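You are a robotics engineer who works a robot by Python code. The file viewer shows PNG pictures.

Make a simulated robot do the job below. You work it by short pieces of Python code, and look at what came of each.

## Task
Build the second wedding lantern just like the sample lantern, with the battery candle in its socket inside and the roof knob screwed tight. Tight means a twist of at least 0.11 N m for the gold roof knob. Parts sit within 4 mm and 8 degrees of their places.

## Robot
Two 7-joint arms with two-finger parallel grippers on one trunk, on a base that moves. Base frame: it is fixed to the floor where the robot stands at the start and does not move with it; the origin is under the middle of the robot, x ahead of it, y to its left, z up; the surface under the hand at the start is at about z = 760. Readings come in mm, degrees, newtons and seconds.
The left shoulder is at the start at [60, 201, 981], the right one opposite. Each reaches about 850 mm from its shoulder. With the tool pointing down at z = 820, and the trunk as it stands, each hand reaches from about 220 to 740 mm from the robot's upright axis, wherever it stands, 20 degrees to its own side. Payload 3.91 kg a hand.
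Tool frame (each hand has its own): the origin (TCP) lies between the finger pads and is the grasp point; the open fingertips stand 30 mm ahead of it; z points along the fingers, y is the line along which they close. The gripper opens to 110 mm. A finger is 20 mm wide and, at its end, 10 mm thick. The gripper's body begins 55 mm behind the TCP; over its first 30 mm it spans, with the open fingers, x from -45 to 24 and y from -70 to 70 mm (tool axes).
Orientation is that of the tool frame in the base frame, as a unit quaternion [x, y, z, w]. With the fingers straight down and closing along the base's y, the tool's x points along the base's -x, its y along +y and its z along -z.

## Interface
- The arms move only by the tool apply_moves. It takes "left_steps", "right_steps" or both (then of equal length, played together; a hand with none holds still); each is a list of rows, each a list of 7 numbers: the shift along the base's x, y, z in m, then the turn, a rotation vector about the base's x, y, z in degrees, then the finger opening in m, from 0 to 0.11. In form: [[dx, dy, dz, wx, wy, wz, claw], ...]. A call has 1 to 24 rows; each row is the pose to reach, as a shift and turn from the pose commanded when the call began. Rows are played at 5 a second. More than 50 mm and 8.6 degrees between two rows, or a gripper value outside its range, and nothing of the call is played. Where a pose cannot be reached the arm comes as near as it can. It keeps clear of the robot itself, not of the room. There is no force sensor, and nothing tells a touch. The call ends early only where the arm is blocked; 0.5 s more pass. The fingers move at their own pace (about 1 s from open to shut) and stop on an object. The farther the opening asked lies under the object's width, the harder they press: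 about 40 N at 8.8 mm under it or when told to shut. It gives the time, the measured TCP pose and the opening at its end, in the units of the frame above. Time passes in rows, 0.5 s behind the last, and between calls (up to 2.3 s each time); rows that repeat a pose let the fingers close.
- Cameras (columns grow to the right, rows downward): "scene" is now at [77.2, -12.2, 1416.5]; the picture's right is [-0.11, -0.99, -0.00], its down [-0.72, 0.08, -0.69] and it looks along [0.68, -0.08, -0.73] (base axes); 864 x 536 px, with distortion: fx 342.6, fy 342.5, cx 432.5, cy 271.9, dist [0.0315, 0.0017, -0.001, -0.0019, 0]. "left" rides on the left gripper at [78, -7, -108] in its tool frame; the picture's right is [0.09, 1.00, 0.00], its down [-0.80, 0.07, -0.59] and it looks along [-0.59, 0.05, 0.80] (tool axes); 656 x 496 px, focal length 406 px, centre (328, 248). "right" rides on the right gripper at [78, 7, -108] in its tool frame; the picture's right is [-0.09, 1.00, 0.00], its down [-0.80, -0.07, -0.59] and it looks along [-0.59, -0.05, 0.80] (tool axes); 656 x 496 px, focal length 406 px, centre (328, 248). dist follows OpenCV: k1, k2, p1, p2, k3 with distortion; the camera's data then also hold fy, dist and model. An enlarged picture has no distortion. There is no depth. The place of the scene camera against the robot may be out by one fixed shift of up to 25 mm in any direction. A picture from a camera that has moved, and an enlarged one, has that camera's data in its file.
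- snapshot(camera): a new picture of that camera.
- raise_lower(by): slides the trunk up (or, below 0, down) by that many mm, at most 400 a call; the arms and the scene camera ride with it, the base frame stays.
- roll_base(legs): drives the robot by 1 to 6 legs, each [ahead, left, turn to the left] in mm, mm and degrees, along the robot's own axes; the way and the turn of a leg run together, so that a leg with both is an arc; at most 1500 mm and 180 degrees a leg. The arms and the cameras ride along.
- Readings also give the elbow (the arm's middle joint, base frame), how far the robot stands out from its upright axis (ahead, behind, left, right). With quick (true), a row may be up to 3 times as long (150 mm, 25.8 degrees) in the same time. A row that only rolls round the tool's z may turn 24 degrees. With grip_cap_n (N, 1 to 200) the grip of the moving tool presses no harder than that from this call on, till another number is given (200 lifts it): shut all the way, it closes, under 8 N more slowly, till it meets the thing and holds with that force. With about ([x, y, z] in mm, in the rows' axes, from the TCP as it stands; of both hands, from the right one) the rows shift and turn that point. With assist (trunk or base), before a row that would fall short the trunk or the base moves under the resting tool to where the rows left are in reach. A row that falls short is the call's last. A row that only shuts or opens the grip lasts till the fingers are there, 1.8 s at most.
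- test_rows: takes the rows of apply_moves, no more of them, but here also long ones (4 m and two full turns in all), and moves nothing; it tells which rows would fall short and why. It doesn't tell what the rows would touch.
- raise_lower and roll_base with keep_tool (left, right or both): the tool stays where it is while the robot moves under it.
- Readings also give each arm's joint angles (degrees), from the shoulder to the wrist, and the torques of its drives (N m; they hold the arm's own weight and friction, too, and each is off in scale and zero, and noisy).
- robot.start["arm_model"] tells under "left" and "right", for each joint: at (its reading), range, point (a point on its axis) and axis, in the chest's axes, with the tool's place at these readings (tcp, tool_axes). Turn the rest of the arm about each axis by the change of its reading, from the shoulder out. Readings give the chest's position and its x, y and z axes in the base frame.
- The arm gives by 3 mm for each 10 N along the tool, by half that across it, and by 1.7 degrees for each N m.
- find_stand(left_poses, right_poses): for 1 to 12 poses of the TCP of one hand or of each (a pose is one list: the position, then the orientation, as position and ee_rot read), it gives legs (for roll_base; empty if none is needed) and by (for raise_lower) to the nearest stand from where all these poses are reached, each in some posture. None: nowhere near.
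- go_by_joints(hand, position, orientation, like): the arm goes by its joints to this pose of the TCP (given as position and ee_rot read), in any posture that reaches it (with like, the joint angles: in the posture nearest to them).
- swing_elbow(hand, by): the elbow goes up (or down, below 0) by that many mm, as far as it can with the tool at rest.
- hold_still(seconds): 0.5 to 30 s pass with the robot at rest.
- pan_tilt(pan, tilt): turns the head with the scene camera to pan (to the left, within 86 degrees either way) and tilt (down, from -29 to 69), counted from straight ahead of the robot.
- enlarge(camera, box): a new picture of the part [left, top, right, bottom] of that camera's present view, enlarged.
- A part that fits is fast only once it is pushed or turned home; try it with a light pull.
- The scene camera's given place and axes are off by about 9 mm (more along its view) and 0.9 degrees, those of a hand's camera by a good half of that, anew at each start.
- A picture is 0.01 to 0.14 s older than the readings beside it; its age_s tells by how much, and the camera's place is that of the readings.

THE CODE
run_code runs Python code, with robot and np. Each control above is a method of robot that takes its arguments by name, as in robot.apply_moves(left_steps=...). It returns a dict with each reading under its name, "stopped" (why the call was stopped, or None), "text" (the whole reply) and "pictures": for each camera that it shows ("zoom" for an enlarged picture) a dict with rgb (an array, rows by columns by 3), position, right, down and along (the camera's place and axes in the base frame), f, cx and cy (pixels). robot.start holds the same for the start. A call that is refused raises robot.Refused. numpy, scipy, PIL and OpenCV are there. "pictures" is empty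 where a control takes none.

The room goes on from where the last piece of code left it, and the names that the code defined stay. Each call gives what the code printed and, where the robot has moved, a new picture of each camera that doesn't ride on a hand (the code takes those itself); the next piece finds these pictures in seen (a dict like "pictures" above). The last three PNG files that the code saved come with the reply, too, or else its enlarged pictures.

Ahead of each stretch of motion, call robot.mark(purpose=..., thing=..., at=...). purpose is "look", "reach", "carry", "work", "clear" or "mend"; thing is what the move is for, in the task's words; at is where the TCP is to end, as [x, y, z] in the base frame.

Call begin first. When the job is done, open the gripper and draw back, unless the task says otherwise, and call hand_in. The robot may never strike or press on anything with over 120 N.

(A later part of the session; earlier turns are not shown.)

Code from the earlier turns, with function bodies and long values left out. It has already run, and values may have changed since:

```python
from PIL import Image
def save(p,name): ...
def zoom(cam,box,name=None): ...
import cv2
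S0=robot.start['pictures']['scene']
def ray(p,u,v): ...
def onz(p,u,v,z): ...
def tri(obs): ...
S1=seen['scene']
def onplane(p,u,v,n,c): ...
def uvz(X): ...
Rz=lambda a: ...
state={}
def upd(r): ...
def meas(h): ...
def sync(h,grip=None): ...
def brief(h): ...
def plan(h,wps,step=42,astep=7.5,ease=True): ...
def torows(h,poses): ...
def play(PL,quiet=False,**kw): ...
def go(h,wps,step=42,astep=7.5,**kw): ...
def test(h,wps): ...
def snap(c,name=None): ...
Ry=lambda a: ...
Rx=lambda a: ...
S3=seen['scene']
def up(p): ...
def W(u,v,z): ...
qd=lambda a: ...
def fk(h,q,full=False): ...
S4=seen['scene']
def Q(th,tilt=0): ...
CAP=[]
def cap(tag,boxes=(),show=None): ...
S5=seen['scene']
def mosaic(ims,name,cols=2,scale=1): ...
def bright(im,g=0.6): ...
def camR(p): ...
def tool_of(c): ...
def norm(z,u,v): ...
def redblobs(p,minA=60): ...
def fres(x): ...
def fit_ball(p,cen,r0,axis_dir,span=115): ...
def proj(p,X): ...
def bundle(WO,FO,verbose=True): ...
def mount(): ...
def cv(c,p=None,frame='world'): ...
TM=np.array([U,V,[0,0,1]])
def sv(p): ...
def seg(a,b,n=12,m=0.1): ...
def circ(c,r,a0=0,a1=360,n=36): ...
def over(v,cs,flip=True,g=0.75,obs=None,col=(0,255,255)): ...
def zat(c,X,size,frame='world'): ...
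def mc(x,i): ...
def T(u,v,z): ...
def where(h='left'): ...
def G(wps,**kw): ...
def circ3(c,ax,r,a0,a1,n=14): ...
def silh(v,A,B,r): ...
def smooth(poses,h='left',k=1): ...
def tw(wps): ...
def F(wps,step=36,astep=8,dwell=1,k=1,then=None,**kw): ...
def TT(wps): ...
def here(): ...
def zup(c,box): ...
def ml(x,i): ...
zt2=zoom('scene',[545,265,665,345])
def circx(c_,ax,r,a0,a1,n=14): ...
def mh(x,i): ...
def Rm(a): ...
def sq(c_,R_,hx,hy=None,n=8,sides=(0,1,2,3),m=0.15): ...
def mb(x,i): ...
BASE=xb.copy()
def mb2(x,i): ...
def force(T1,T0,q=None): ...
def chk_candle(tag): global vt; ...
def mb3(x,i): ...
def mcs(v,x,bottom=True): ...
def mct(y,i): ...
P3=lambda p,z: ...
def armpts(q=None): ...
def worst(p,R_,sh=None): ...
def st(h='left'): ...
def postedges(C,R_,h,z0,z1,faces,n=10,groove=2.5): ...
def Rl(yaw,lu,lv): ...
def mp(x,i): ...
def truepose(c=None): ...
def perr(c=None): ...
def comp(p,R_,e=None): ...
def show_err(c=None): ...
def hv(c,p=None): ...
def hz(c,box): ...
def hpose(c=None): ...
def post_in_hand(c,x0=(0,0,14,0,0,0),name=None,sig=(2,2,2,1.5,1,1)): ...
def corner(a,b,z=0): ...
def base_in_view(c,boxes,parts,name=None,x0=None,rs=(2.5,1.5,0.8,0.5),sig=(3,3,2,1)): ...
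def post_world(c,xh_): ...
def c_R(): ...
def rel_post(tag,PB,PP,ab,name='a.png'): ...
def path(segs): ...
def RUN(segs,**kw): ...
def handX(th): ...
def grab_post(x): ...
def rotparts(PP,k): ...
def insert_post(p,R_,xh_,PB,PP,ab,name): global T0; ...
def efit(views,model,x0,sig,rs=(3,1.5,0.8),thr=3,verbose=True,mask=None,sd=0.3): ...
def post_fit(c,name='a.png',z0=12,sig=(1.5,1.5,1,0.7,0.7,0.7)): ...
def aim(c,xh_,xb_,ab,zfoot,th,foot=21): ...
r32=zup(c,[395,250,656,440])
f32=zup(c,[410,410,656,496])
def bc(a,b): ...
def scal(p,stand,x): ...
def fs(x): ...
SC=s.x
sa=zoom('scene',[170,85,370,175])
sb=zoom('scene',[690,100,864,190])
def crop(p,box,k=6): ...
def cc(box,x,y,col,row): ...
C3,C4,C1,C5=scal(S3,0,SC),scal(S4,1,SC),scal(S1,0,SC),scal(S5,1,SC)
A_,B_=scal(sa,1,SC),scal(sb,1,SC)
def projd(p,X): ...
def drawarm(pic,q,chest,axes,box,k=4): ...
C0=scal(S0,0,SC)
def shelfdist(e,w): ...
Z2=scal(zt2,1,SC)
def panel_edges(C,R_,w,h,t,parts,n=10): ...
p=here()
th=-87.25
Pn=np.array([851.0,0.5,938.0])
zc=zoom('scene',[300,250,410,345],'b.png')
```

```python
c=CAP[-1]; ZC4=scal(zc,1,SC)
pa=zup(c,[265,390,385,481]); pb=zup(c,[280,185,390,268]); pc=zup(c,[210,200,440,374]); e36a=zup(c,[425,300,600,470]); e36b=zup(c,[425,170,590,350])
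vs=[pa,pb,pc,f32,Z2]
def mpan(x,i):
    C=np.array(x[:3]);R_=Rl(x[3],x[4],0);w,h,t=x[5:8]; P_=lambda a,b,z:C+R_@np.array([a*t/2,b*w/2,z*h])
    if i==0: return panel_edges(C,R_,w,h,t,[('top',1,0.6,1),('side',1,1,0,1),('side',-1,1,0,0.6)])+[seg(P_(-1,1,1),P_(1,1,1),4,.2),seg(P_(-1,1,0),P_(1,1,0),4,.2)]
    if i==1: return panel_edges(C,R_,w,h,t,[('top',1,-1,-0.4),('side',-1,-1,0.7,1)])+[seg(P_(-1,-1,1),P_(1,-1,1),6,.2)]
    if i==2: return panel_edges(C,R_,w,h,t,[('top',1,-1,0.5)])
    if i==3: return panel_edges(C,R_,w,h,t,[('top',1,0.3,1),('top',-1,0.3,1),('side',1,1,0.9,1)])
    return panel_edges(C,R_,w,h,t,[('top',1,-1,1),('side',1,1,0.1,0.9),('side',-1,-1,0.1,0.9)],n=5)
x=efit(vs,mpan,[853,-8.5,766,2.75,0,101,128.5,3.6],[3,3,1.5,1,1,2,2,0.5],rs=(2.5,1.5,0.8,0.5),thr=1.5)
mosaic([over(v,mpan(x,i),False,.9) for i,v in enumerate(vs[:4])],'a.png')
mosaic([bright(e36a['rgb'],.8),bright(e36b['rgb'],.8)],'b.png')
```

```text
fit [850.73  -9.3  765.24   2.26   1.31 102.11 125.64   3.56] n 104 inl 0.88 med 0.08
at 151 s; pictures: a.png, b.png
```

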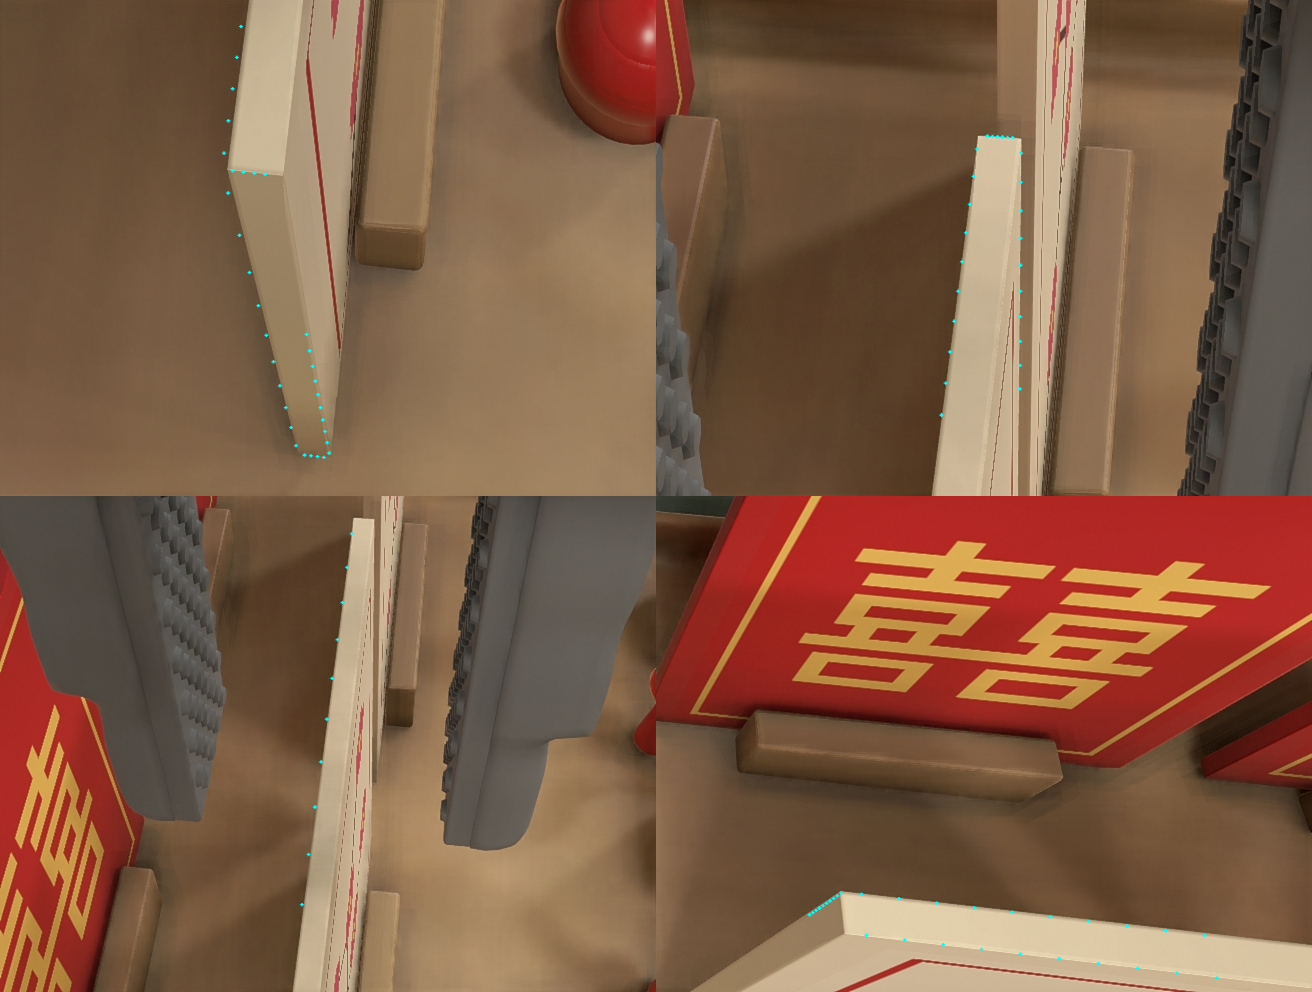

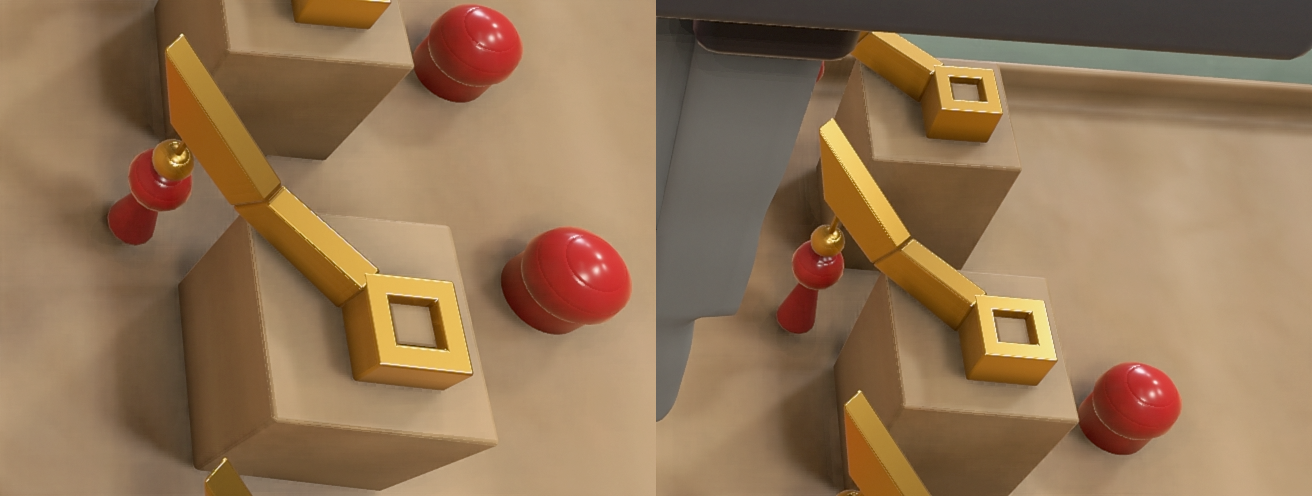

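```python
t,Rh=hpose(); print('panel bottom in hand',Rh.T@(x[:3]-t))
p=here()+[-1.4,0.8,0]; p[2]=848
G([(P3(p,915),None,30,9),(P3(p,862),None,30,14),(p,None,24,7),(None,None,None)])
c=cap('pan1_pre',show='a.png'); show_err()
```

```text
panel bottom in hand [   9.71   -2.41 -172.11]
t 152.7 at [850.09   0.54 849.  ] ang [-87.26   0.35   0.11] err [ 0.49 -0.76  1.  ] gap 24.0 J [31.6, 58.3, -10.3, 43.5, -8.1, 66.9, -56.0] T [-7.64, -16.9, 0.63, -4.79, -0.01, 0.01, 0.08] elb [ 604.48  148.5  1180.6 ] None
   shelf clearance of forearm axis 170
37 pan1_pre cam in tool [  77.44   -5.69 -108.84] [  87  996    2 -801   71 -595 -593   50  804] ['stopped', 'text', 'taken', 'pictures']
true [850.67   0.5  849.3 ] ang [-87.3    0.37   0.05] err [ 1.07 -0.8   1.3 ] [ 0.37 -0.03 -0.05]
at 153 s; pictures: scene, a.png
```

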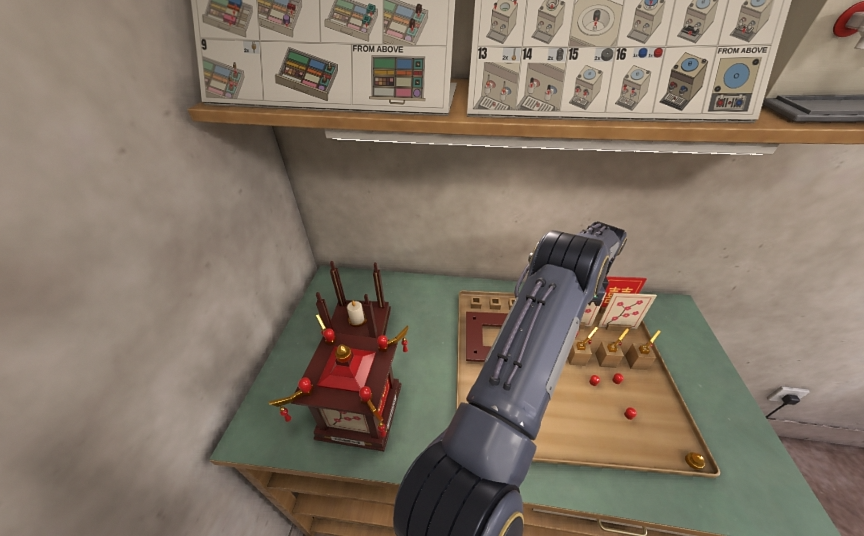

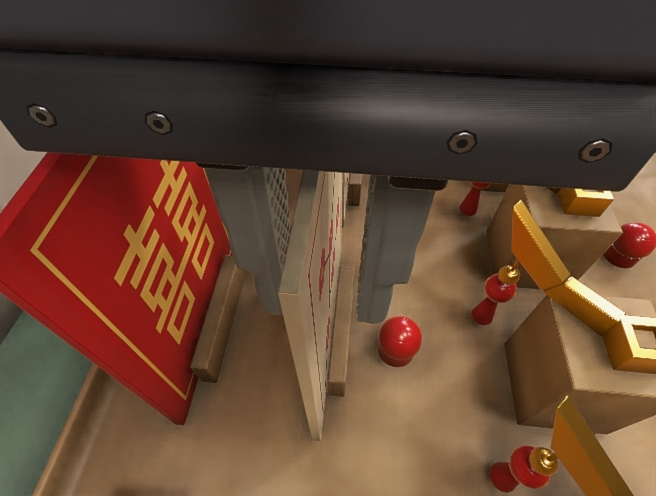

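```python
c=CAP[-1]
qa_=zup(c,[240,250,350,333]); qb_=zup(c,[262,372,372,455]); qc=zup(c,[255,165,385,263])
vs=[pa,pb,pc,qa_,qb_,qc]
def mpan(x,i):
    C=np.array(x[:3])+(x[8:11] if i>=3 else 0);R_=Rl(x[3],x[4],0);w,h,t=x[5:8]; P_=lambda a,b,z:C+R_@np.array([a*t/2,b*w/2,z*h])
    if i==0: return panel_edges(C,R_,w,h,t,[('top',1,0.6,1),('side',1,1,0,1),('side',-1,1,0,0.6)])+[seg(P_(-1,1,1),P_(1,1,1),4,.2),seg(P_(-1,1,0),P_(1,1,0),4,.2)]
    if i==1: return panel_edges(C,R_,w,h,t,[('top',1,-1,-0.4),('side',-1,-1,0.7,1)])+[seg(P_(-1,-1,1),P_(1,-1,1),6,.2)]
    if i==2: return panel_edges(C,R_,w,h,t,[('top',1,-1,0.5)])
    if i==3: return panel_edges(C,R_,w,h,t,[('top',1,0.85,1),('top',-1,0.85,1),('side',1,1,0.87,1),('side',-1,1,0.87,1)])+[seg(P_(-1,1,1),P_(1,1,1),8,.2)]
    if i==4: return panel_edges(C,R_,w,h,t,[('side',1,1,0,0.5),('side',-1,1,0,0.5),('bot',-1,0.6,1)])+[seg(P_(-1,1,0),P_(1,1,0),6,.2)]
    return panel_edges(C,R_,w,h,t,[('top',1,0.4,0.85)])
print(tri([(pa,228,170),(up(cv(c)),279,292)]))
xP=efit(vs,mpan,[850.7,-9.3,765.5,2.6,1.2,101.5,127,3.6,0,0,0],[3,3,0.7,1,1,2,2,0.5,0.7,0.7,0.5],rs=(2,1.2,0.7,0.4),thr=1.5)
mosaic([over(v,mpan(xP,i),False,.9) for i,v in enumerate(vs)],'a.png',cols=3,scale=0.8)
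t,Rh=hpose(); print('panel bottom in hand',Rh.T@(xP[:3]+xP[8:11]-t))
```

```text
(array([852.54,  41.82, 891.62]), [0.3, 0.3])
fit [851.06  -8.95 765.52   2.52   1.02 101.45 126.07   3.67  -0.35  -0.08   0.13] n 163 inl 1.00 med 0.03
panel bottom in hand [ 10.07  -0.48 -83.59]
at 153 s; pictures: a.png
```

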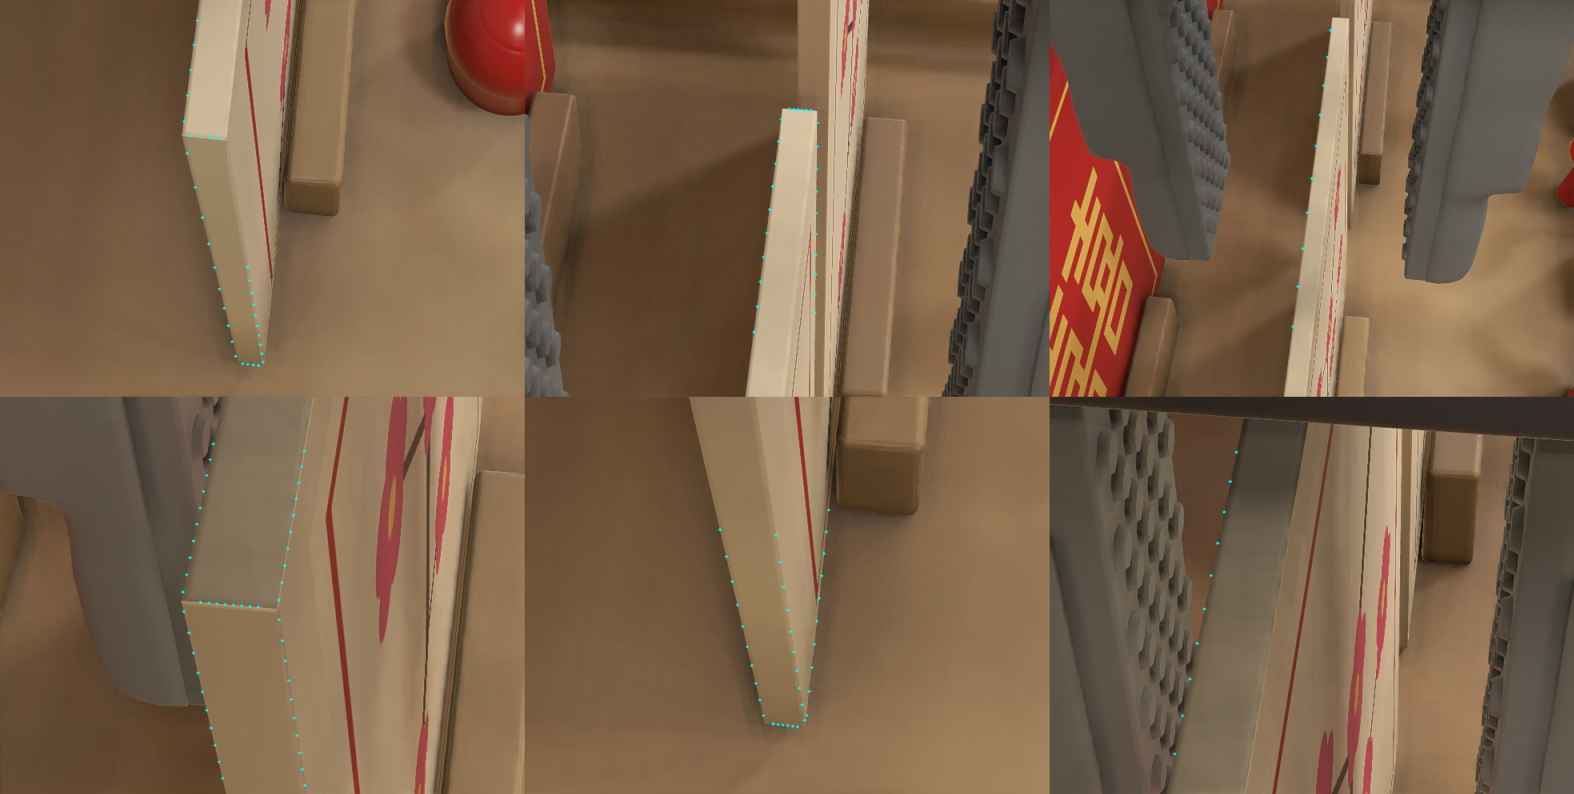

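```python
k_=55/54.66
BASE[2]=793.0; BASE[4:7]*=k_; H=BASE[6]
for (a,b),uv in {(1,1):(301,63),(1,-1):(544,73),(-1,1):(222,240),(-1,-1):(491,251)}.items():
    print((a,b),onz(ZC4,*uv,953)-corner(a,b,160))
p=here()+[-0.4,0,-4]
G([(p,None,24),(p,None,0)],grip_cap_n=40)
robot.mark(purpose='carry',thing='first blossom panel to the back grooves',at=list(W(838,563,873)))
G([(p+[0,0,18],None,0,6),(p+[0,0,40],None,0,11),(None,None,None)])
c=cap('pan1_held',show='b.png'); show_err()
PW,PHT,PT=101.5,126.1,3.7
def pan_fit(c,x0=(10,0,-79.6,0,0,0),name='a.png',sig=(1.5,0.5,1.0,0.5,0.5,0.5)):
    """middle of the bottom edge in hand axes, yaw, lean along X, lean along Y"""
    v=hv(c); x0=np.array(x0,float)
    def geo(x):
        C=np.array(x[:3]);R_=Rl(x[3],x[4],x[5]); return lambda a,b,z:C+R_@np.array([a*PW/2,b*PT/2,z*PHT])
    P_=geo(x0); bx=lambda q:[int(q[0]-55),int(q[1]-41),int(q[0]+55),int(q[1]+42)]
    vs=[hz(c,bx(proj(v,P_(-1,0,1))[0])),hz(c,bx(proj(v,P_(-1,0,0))[0]-[0,20])),hz(c,[262,168,372,251])]
    def m(x,i):
        P_=geo(x)
        if i==0: return [seg(P_(-1,b,1),P_(-0.88,b,1),8) for b in(-1,1)]+[seg(P_(-1,b,1),P_(-1,b,0.88),8) for b in(-1,1)]+[seg(P_(-1,-1,1),P_(-1,1,1),10,.2)]
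        if i==1: return [seg(P_(-1,b,0),P_(-1,b,0.5),10) for b in(-1,1)]+[seg(P_(-1,-1,0),P_(-1,1,0),10,.2),seg(P_(-1,-1,0),P_(-0.55,-1,0),10)]
        return [seg(P_(-0.8,b,1),P_(-0.45,b,1),8) for b in(-1,1)]
    x=efit(vs,m,x0,sig,rs=(1.5,0.8,0.4),thr=1.5)
    if name: mosaic([over(v,m(x,i),False,.8) for i,v in enumerate(vs)],name,cols=3,scale=0.8)
    return x
xq=pan_fit(c)
```

```text
(1, 1) [ 0.82 -1.38  0.  ]
(1, -1) [ 0.06 -0.87  0.  ]
(-1, 1) [ 0.59 -0.26  0.  ]
(-1, -1) [0.67 0.   0.  ]
t 153.6 at [849.39  -0.93 843.9 ] ang [-87.26   0.35   0.11] err [ 0.19 -2.23 -0.1 ] gap 2.9 J [31.6, 58.6, -10.3, 43.7, -8.2, 66.3, -55.9] T [-7.99, -17.18, 0.49, -4.49, -0.07, 0.17, 0.11] elb [ 604.18  147.63 1174.9 ] None
   shelf clearance of forearm axis 173
t 155.1 at [851.54  -0.39 885.9 ] ang [-87.26   0.35   0.11] err [ 2.34 -1.69  1.9 ] gap 2.7 J [30.6, 55.3, -10.4, 43.0, -8.4, 70.6, -56.0] T [-7.91, -17.19, 0.72, -5.08, 0.0, 0.0, 0.1] elb [ 597.5   151.96 1198.8 ] None
   shelf clearance of forearm axis 149
38 pan1_held cam in tool [  78.79   -6.37 -107.64] [  85  996    4 -801   71 -595 -593   48  804] ['stopped', 'text', 'taken', 'pictures']
true [851.66   0.22 885.6 ] ang [-87.33   0.36  -0.01] err [ 2.46 -1.08  1.6 ] [ 0.36  0.03 -0.08]
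fit [  9.43  -0.03 -79.68   0.    -0.27   0.18] n 95 inl 1.00 med 0.01
at 155 s; pictures: scene, b.png, a.png
```

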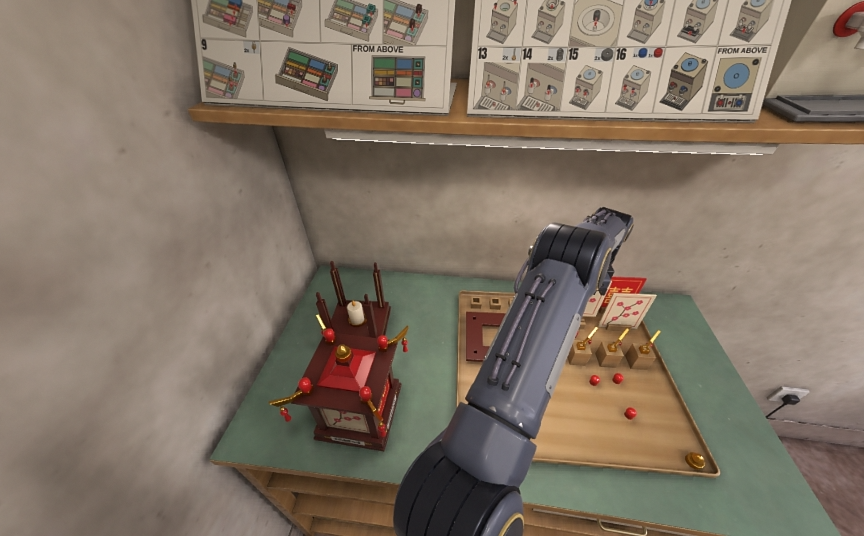

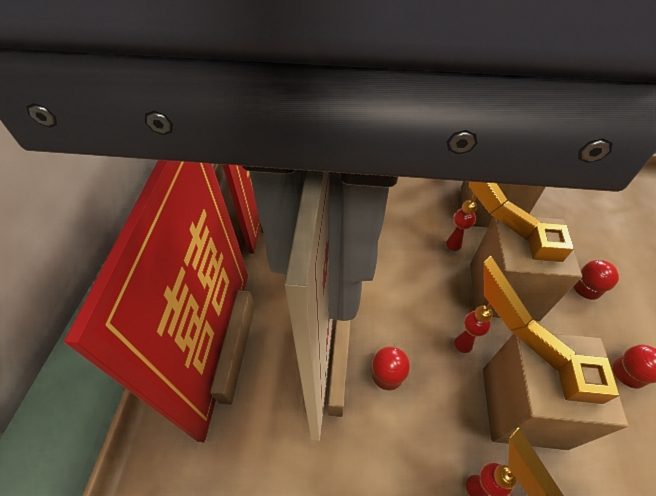

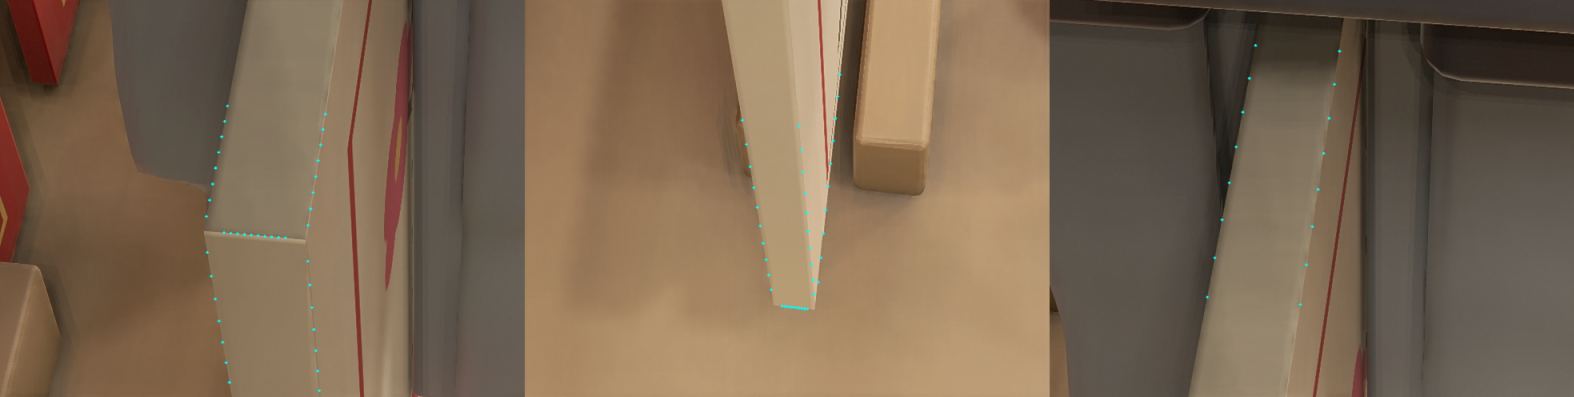

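```python
ZSH=922.9
def side_frame(th,B=None):
    B=BASE if B is None else B
    X=handX(th);Y=handX(th+90); return X,Y
def pan_pose(Sc,th,xq,fx,fy,phi,zb):
    """TCP and yaw for the panel's far end at (fx,fy) in the side's axes, skewed by phi, foot at zb"""
    X,Y=side_frame(th); d=handX(th-phi); n=handX(th-phi+90)
    p=Sc+fx*X+fy*Y-(PW/2+xq[0])*d-xq[1]*n; p[2]=zb-xq[2]
    return p,Q(th-phi)
th=92.8; Sc=corner(1,0)
p1,q1=pan_pose(Sc,th,xq,40,2,20,ZSH+5); print(p1,worst(p1,q1),worst(P3(p1,975),q1),worst((785,450,975),q1))
TT([((850,130,950),Q(-80),0),((790,330,972),Q(40),0),((783,450,975),q1,0),(P3(p1,975),q1,0),(p1,q1,0),(pan_pose(Sc,th,xq,51,0,0,ZSH+5)[0],Q(th),0),(pan_pose(Sc,th,xq,51,0,0,793)[0],Q(th),0)])
RUN([([((848,60,925),Q(-87),0,22),((835,140,950),Q(-75),0),((770,330,972),Q(50),0),((778,420,975),q1,0,28),((786,515,975),q1,0,22),(P3(p1,980),q1,0,14)],30,8.4,1,0),
     ([(p1-[0,0,0.7],q1,0,8)],8,3,0,1)])
c=cap('pan1_skew',show='a.png'); show_err()
zc=zoom('scene',[270,110,470,340],'b.png')
```

```text
[ 816.16  555.06 1007.58] (586, 59) (578, 85) (509, 87)
left hand would fall short: row 6, 7 (row 6: joint 7 at its end (1 is at the shoulder); short by 8.0 mm and 100.0 degrees; another posture of the arm reaches the last pose; with assist the robot looks for a place from which the rows are in reach)
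42 rows
t 164.2 at [ 818.02  555.19 1008.  ] ang [72.57  0.21  0.1 ] err [1.86 0.13 1.12] gap 2.7 J [74.1, 35.2, -42.8, 50.4, 29.2, 82.1, 31.2] T [-0.38, -15.7, -2.18, -5.02, 0.17, 0.11, 0.09] elb [ 583.61  354.16 1259.1 ] None
   shelf clearance of forearm axis 60
39 pan1_skew cam in tool [  77.34   -6.6  -109.23] [  87  996    1 -801   70 -595 -592   51  804] ['stopped', 'text', 'taken', 'pictures']
true [ 817.9   555.33 1008.49] ang [72.55  0.25  0.07] err [1.75 0.27 1.61] [-0.22  0.14 -0.25]
at 164 s; pictures: scene, a.png, b.png
```

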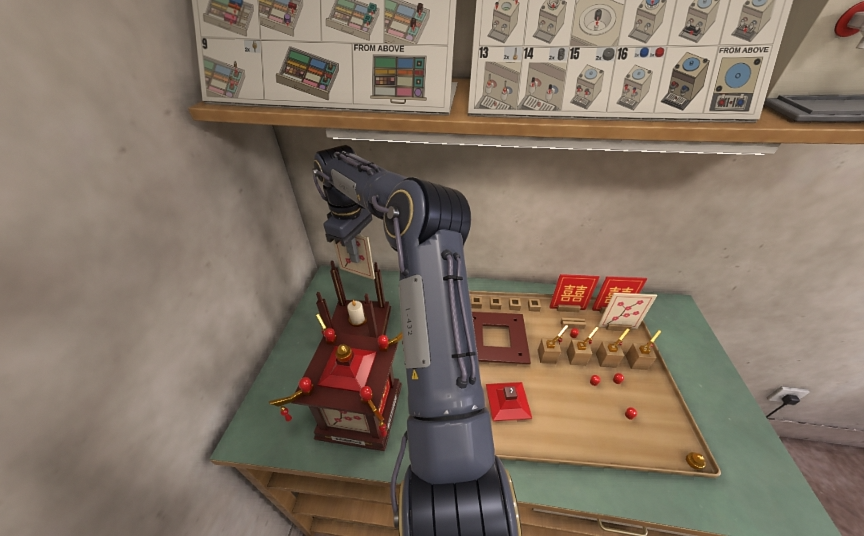

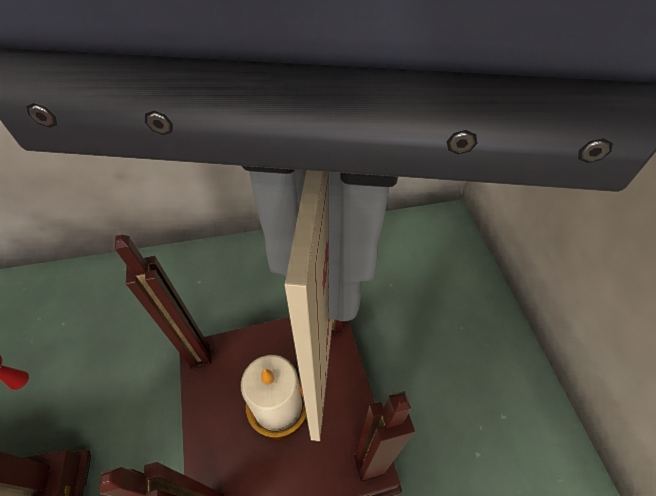

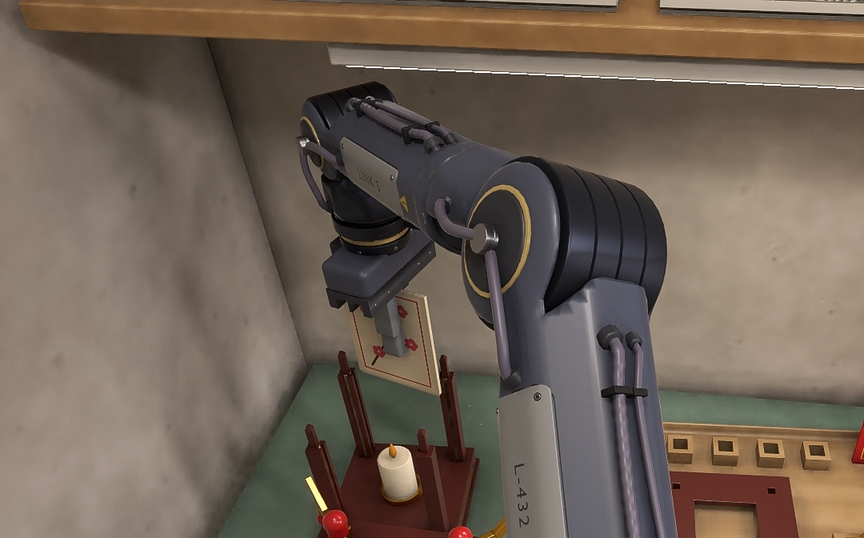

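```python
TH_=3.7; TL_=26.5; PH2=7.95
def post_top_edges(v,C,R_,ab,which=('sh','ten','up')):
    """visible edges round a post's shoulder at C; ab: corner signs (grooves face -a and -b)"""
    a,b=ab; h=PH2; P_=lambda x,y,z:C+R_@np.array([a*x,b*y,z]); cam=R_.T@(v['position']-C); cx,cy=cam[0]*a,cam[1]*b
    out=[]
    def hid(x,y,z):  # hidden by the tenon?
        d=np.array([cx-x,cy-y,cam[2]-z]); s=np.linspace(0,1,40)*min(1,(31-z)/d[2]); q=np.array([x,y,z])+s[:,None]*d
        return np.any((abs(q[:,0])<TH_+0.6)&(abs(q[:,1])<TH_+0.6)&(q[:,2]>0))
    def add(p,q,n):
        s=np.linspace(0.15,0.85,n); pts=[np.array(p)+(np.array(q)-np.array(p))*k for k in s]; pts=[x for x in pts if not hid(*x)]
        if pts: out.append((np.array([P_(*x) for x in pts]),np.tile((P_(*q)-P_(*p))/np.linalg.norm(P_(*q)-P_(*p)),(len(pts),1))))
    g=2.55
    if 'sh' in which:
        add((h,-h,0),(h,h,0),8);add((-h,h,0),(h,h,0),8);add((-h,-h,0),(-h,-g,0),3);add((-h,g,0),(-h,h,0),3);add((-h,-h,0),(-g,-h,0),3);add((g,-h,0),(h,-h,0),3)
    for hh,z0,z1,tag in((TH_,3,TL_-1,'ten'),(h,-30,-1,'up')):
        if tag in which:
            cs=[(x*hh,y*hh) for x in(-1,1) for y in(-1,1)]; an=[np.arctan2(cx*(y-cy)-cy*(x-cx),-(cx*(x-cx)+cy*(y-cy))) for x,y in cs]
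            for k in(np.argmin(an),np.argmax(an)): out.append(seg(P_(*cs[k],z0),P_(*cs[k],z1),6))
    return out
def fit_post_top(c,ab,size=50,x0=None,rs=(2.5,1.5,0.8,0.4),which=('sh','ten','up'),zs=None):
    C0=corner(*ab); C0[2]=ZSH if zs is None else zs
    if x0 is not None: C0=np.array(x0[:3],float)
    v=up(zat(c,C0+[0,0,8],size))
    Rr=Rm(BASE[3]); frozen=post_top_edges(v,C0,Rr,ab,which)
    def m(x,i):
        R_=Rl(x[3],0,0)@Rr.T; return [(np.array(x[:3])+(P_-C0)@R_.T,T_@R_.T) for P_,T_ in frozen]
    x=efit([v],m,[*C0,BASE[3]],[3,3,1.2,0.7],rs=rs,thr=1.0,verbose=False)
    print('post',ab,x,'off nominal',x[:2]-corner(*ab)[:2],'inl %.2f n %d'%efit.q)
    return x,over(v,m(x,0),False,.55)
c=CAP[-1]
xn,i1=fit_post_top(c,(1,-1)); xf,i2=fit_post_top(c,(-1,1))
mosaic([i1,i2],'a.png')
def pan_world(c,xq):
    t,Rh=hpose(c); Rp=Rh@Rl(xq[3],xq[4],xq[5]); C=t+Rh@xq[:3]
    return C+Rp@[-PW/2,0,0],C+Rp@[PW/2,0,0],Rp
print(pan_world(c,xq)[:2])
```

```text
post (1, -1) [840.73 518.87 922.73   2.75] off nominal [0.11 1.11] inl 0.90 n 41
post (-1, 1) [725.03 624.44 922.56   2.96] off nominal [-0.35  2.19] inl 1.00 n 38
(array([805.35, 515.6 , 928.75]), array([835.79, 612.43, 928.79]))
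at 164 s; pictures: a.png
```

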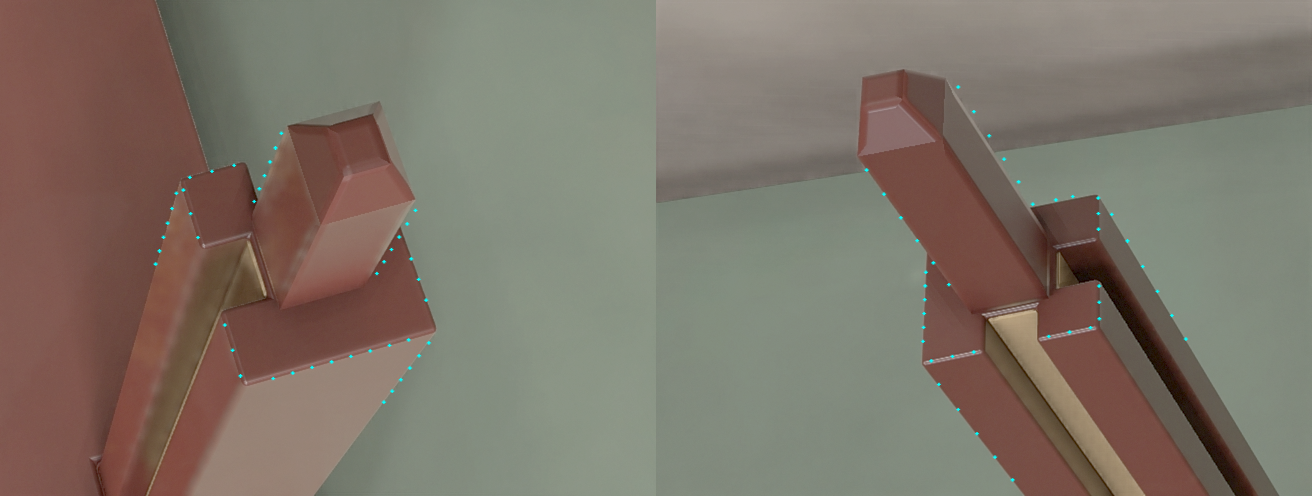

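```python
TH_=3.5
e_=perr()
Sc=corner(1,0)+[0.1,1.2,0]; th=92.8
def PC(fx,fy,phi,zb,Sc_=None):
    p,q=pan_pose(Sc if Sc_ is None else Sc_,th,xq,fx,fy,phi,zb); return comp(p,q,(e_[0],Rz(np.degrees(e_[1].as_rotvec()[2]))))
zb_=ZSH+5
G([(*PC(49,0,12,zb_),0,5),(*PC(51.8,0,7,zb_),0,4),(*PC(51.8,0,0,zb_),0,3),(*PC(50.9,0,0,zb_),0,3),(None,None,None)],astep=2.5)
c=cap('pan1_line',show='b.png'); show_err()
xn,i1=fit_post_top(c,(1,-1),x0=xn); xf,i2=fit_post_top(c,(-1,1),x0=xf)
mosaic([i1,i2],'a.png')
ne,fe,Rp=pan_world(c,xq); X,Y=side_frame(th)
print('near end from post axis: along %.2f (want 4.25) across %.2f height %.1f'%((ne-xn[:3])@X,(ne-xn[:3])@Y,ne[2]-xn[2]))
far=xf[:3]+corner(1,1)-corner(-1,1); print('far end: along %.2f across %.2f'%((far-fe)@X,(fe-far)@Y))
```

```text
t 166.6 at [ 838.11  563.66 1007.1 ] ang [93.    0.25  0.04] err [ 1.4  -0.69  1.13] gap 2.7 J [77.3, 40.1, -44.3, 41.1, 33.5, 86.5, 52.7] T [-0.67, -16.73, -2.34, -4.92, 0.03, 0.05, 0.06] elb [ 598.97  365.58 1233.  ] None
   shelf clearance of forearm axis 64
40 pan1_line cam in tool [  76.59   -6.3  -108.77] [  90  996    1 -800   73 -595 -593   52  804] ['stopped', 'text', 'taken', 'pictures']
true [ 837.74  564.11 1007.36] ang [93.05  0.29  0.  ] err [ 1.03 -0.23  1.39] [-0.29 -0.01 -0.  ]
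post (1, -1) [840.14 517.   922.39   2.78] off nominal [-0.48 -0.75] inl 0.98 n 49
post (-1, 1) [724.24 622.4  921.43   2.75] off nominal [-1.14  0.16] inl 0.95 n 42
near end from post axis: along 5.45 (want 4.25) across -0.11 height 5.3
far end: along 3.98 across -0.28
at 167 s; pictures: scene, b.png, a.png
```

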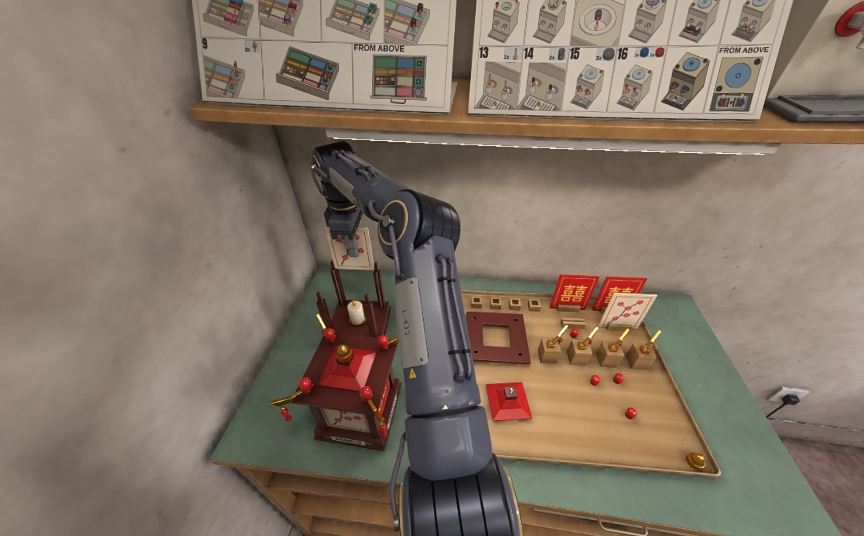

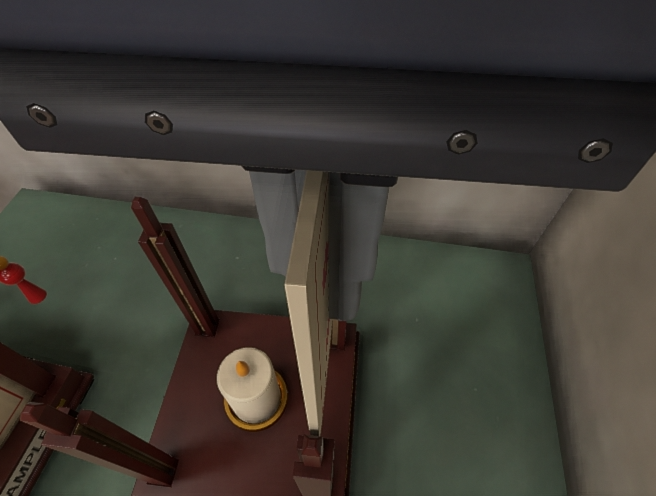

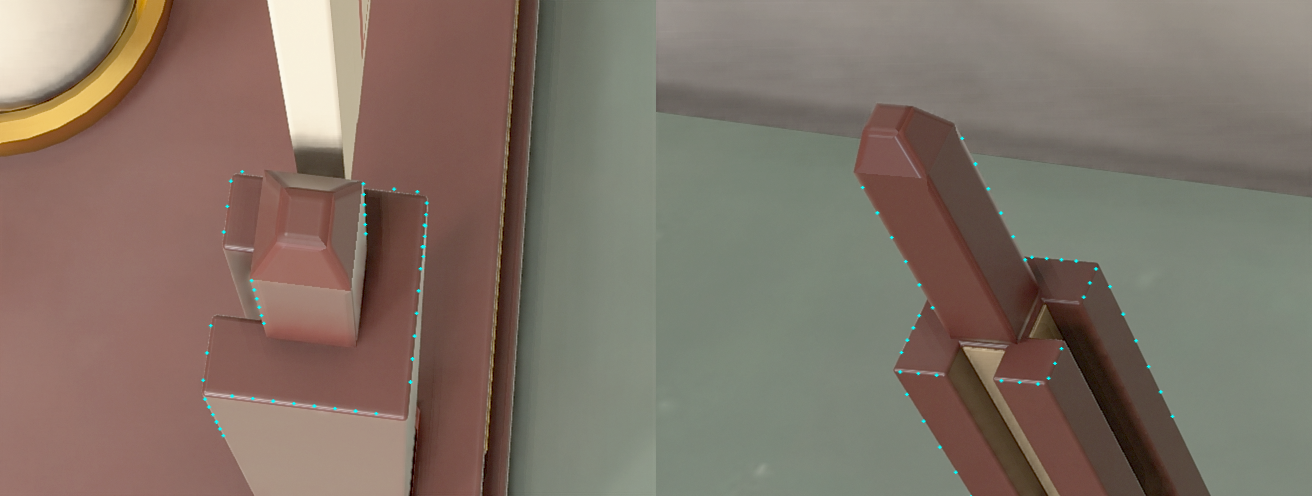

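```python
T0=np.array(state['left_joint torques'])
p=here()-0.9*X+0.1*Y
G([(p,None,None),(p-[0,0,13],None,None,2.2),(None,None,None)])
print('push',force(state['left_joint torques'],T0))
c=cap('pan1_in1',show='b.png'); show_err()
xq2=pan_fit(c,xq,'c.png')
xn,i1=fit_post_top(c,(1,-1),x0=xn); xf,i2=fit_post_top(c,(-1,1),x0=xf)
mosaic([i1,i2],'a.png')
ne,fe,Rp=pan_world(c,xq2)
print('near end from post axis: along %.2f (want 4.25) across %.2f height %.1f'%((ne-xn[:3])@X,(ne-xn[:3])@Y,ne[2]-xn[2]))
```

```text
t 168.3 at [838.17 563.79 993.6 ] ang [93.    0.25  0.04] err [1.51 0.35 0.63] gap 2.7 J [76.9, 40.8, -44.0, 42.7, 33.5, 84.5, 52.4] T [-1.4, -17.16, -2.52, -4.41, -0.06, 0.0, 0.15] elb [ 598.73  364.3  1230.7 ] None
   shelf clearance of forearm axis 76
push [-1.24 -1.37  0.78]
41 pan1_in1 cam in tool [  77.78   -6.5  -107.16] [  88  996    2 -801   72 -594 -592   50  804] ['stopped', 'text', 'taken', 'pictures']
true [837.99 563.63 993.04] ang [92.99  0.31 -0.03] err [1.33 0.2  0.07] [-0.3  -0.04 -0.06]
fit [  9.65  -0.07 -79.94  -0.08  -0.3    0.21] n 88 inl 1.00 med 0.03
post (1, -1) [840.15 517.64 922.01   2.82] off nominal [-0.47 -0.11] inl 1.00 n 49
post (-1, 1) [723.98 623.18 920.85   2.76] off nominal [-1.4   0.93] inl 0.98 n 41
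near end from post axis: along 4.52 (want 4.25) across -0.26 height -9.0
at 168 s; pictures: scene, b.png, c.png, a.png
```

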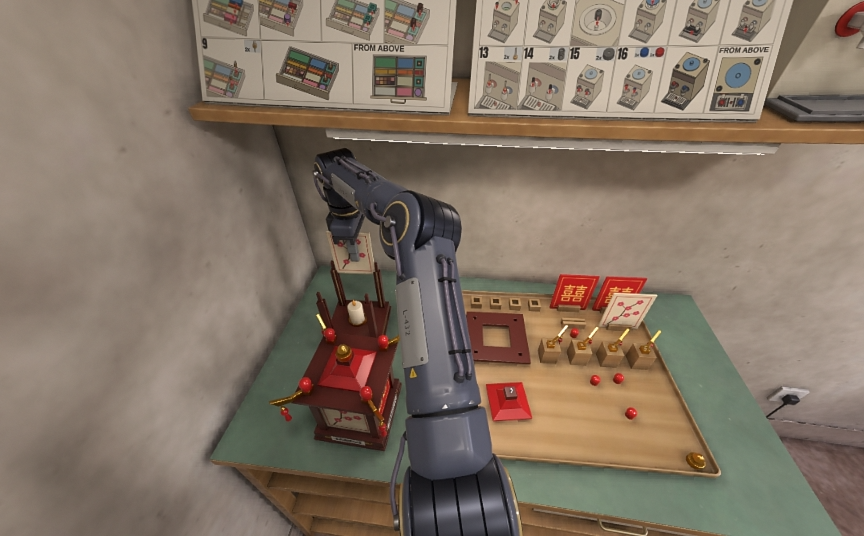

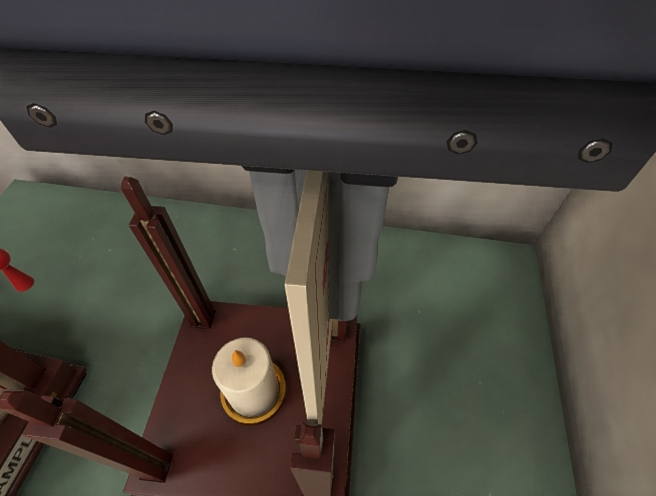

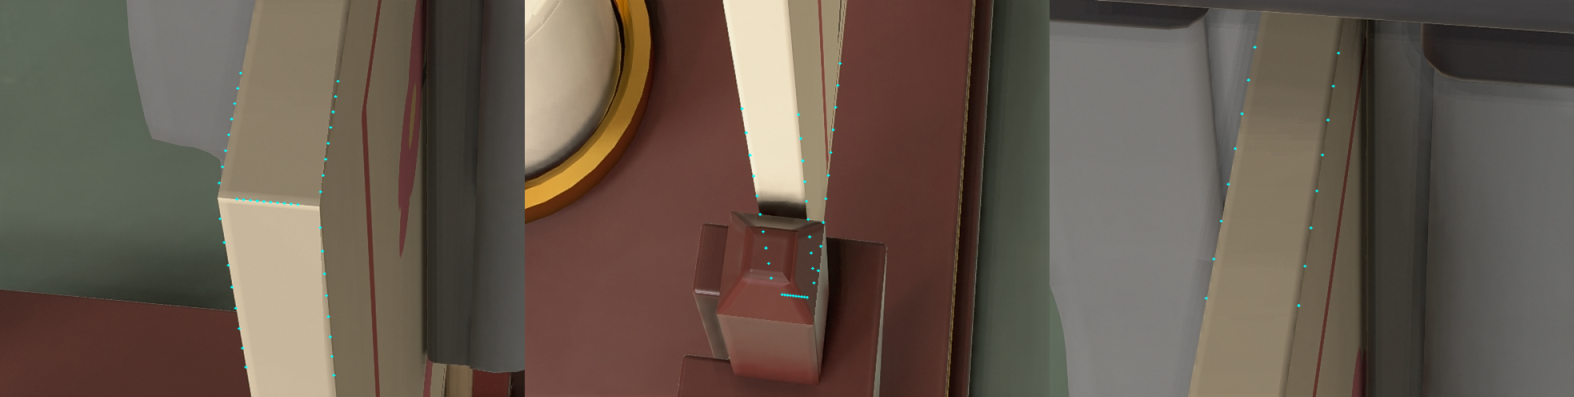

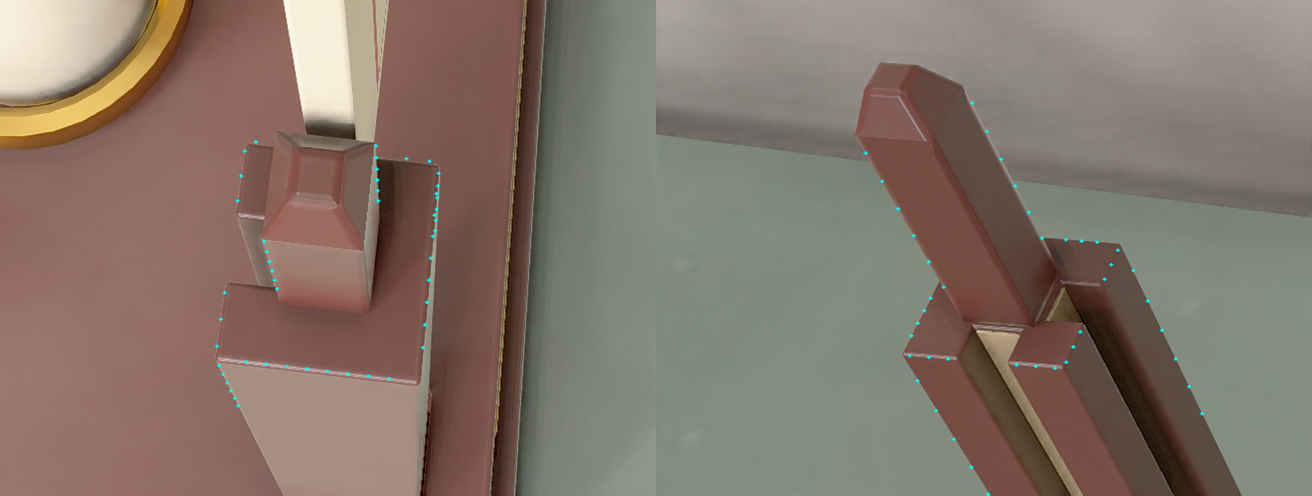

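```python
def slide_down(p,zs,name):
    robot.mark(purpose='carry',thing=name+' down its grooves',at=list(W(p[0],p[1],zs)))
    z0=here()[2]
    G([(P3(p,z0-5),None,None,5),(P3(p,zs+22),None,None,9),(P3(p,zs+12),None,None,5)])
    f=force(state['left_joint torques'],T0); print('push',f)
    if f[2]<-6 or abs(f[0])>7 or abs(f[1])>7: print('CHECK'); return False
    G([(P3(p,zs-5),None,None,4.3),(None,None,None)])
    print('push',force(state['left_joint torques'],T0)); return True
ok=slide_down(p,872.7,'first blossom panel')
c=cap('pan1_in2',show='a.png'); show_err()
zc=zoom('scene',[300,220,420,345],'b.png')
```

```text
t 171.6 at [836.63 562.52 886.2 ] ang [92.84  0.16 -0.03] err [-0.03 -0.91  1.5 ] gap 2.7 J [75.7, 48.5, -43.7, 50.2, 37.7, 71.4, 49.0] T [-0.34, -17.18, -2.67, -4.06, 0.07, 0.26, 0.18] elb [ 620.16  358.66 1191.1 ] None
   shelf clearance of forearm axis 150
push [-2.61 -0.73  1.38]
t 172.6 at [836.29 563.9  873.1 ] ang [92.83  0.43 -0.4 ] err [-0.36  0.46  5.4 ] gap 2.7 J [76.2, 49.6, -43.0, 50.3, 38.3, 70.1, 48.6] T [-0.8, -12.07, -1.33, -1.86, -0.2, 0.14, 0.1] elb [ 623.74  362.35 1185.4 ] None
   shelf clearance of forearm axis 157
push [-2.63 -1.14 -7.61]
42 pan1_in2 cam in tool [  77.99   -6.34 -108.78] [  89  996    1 -799   73 -597 -595   52  802] ['stopped', 'text', 'taken', 'pictures']
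true [835.98 563.74 873.42] ang [92.88  0.37 -0.44] err [-0.68  0.3   5.72] [-0.35 -0.46 -0.17]
at 173 s; pictures: scene, a.png, b.png
```

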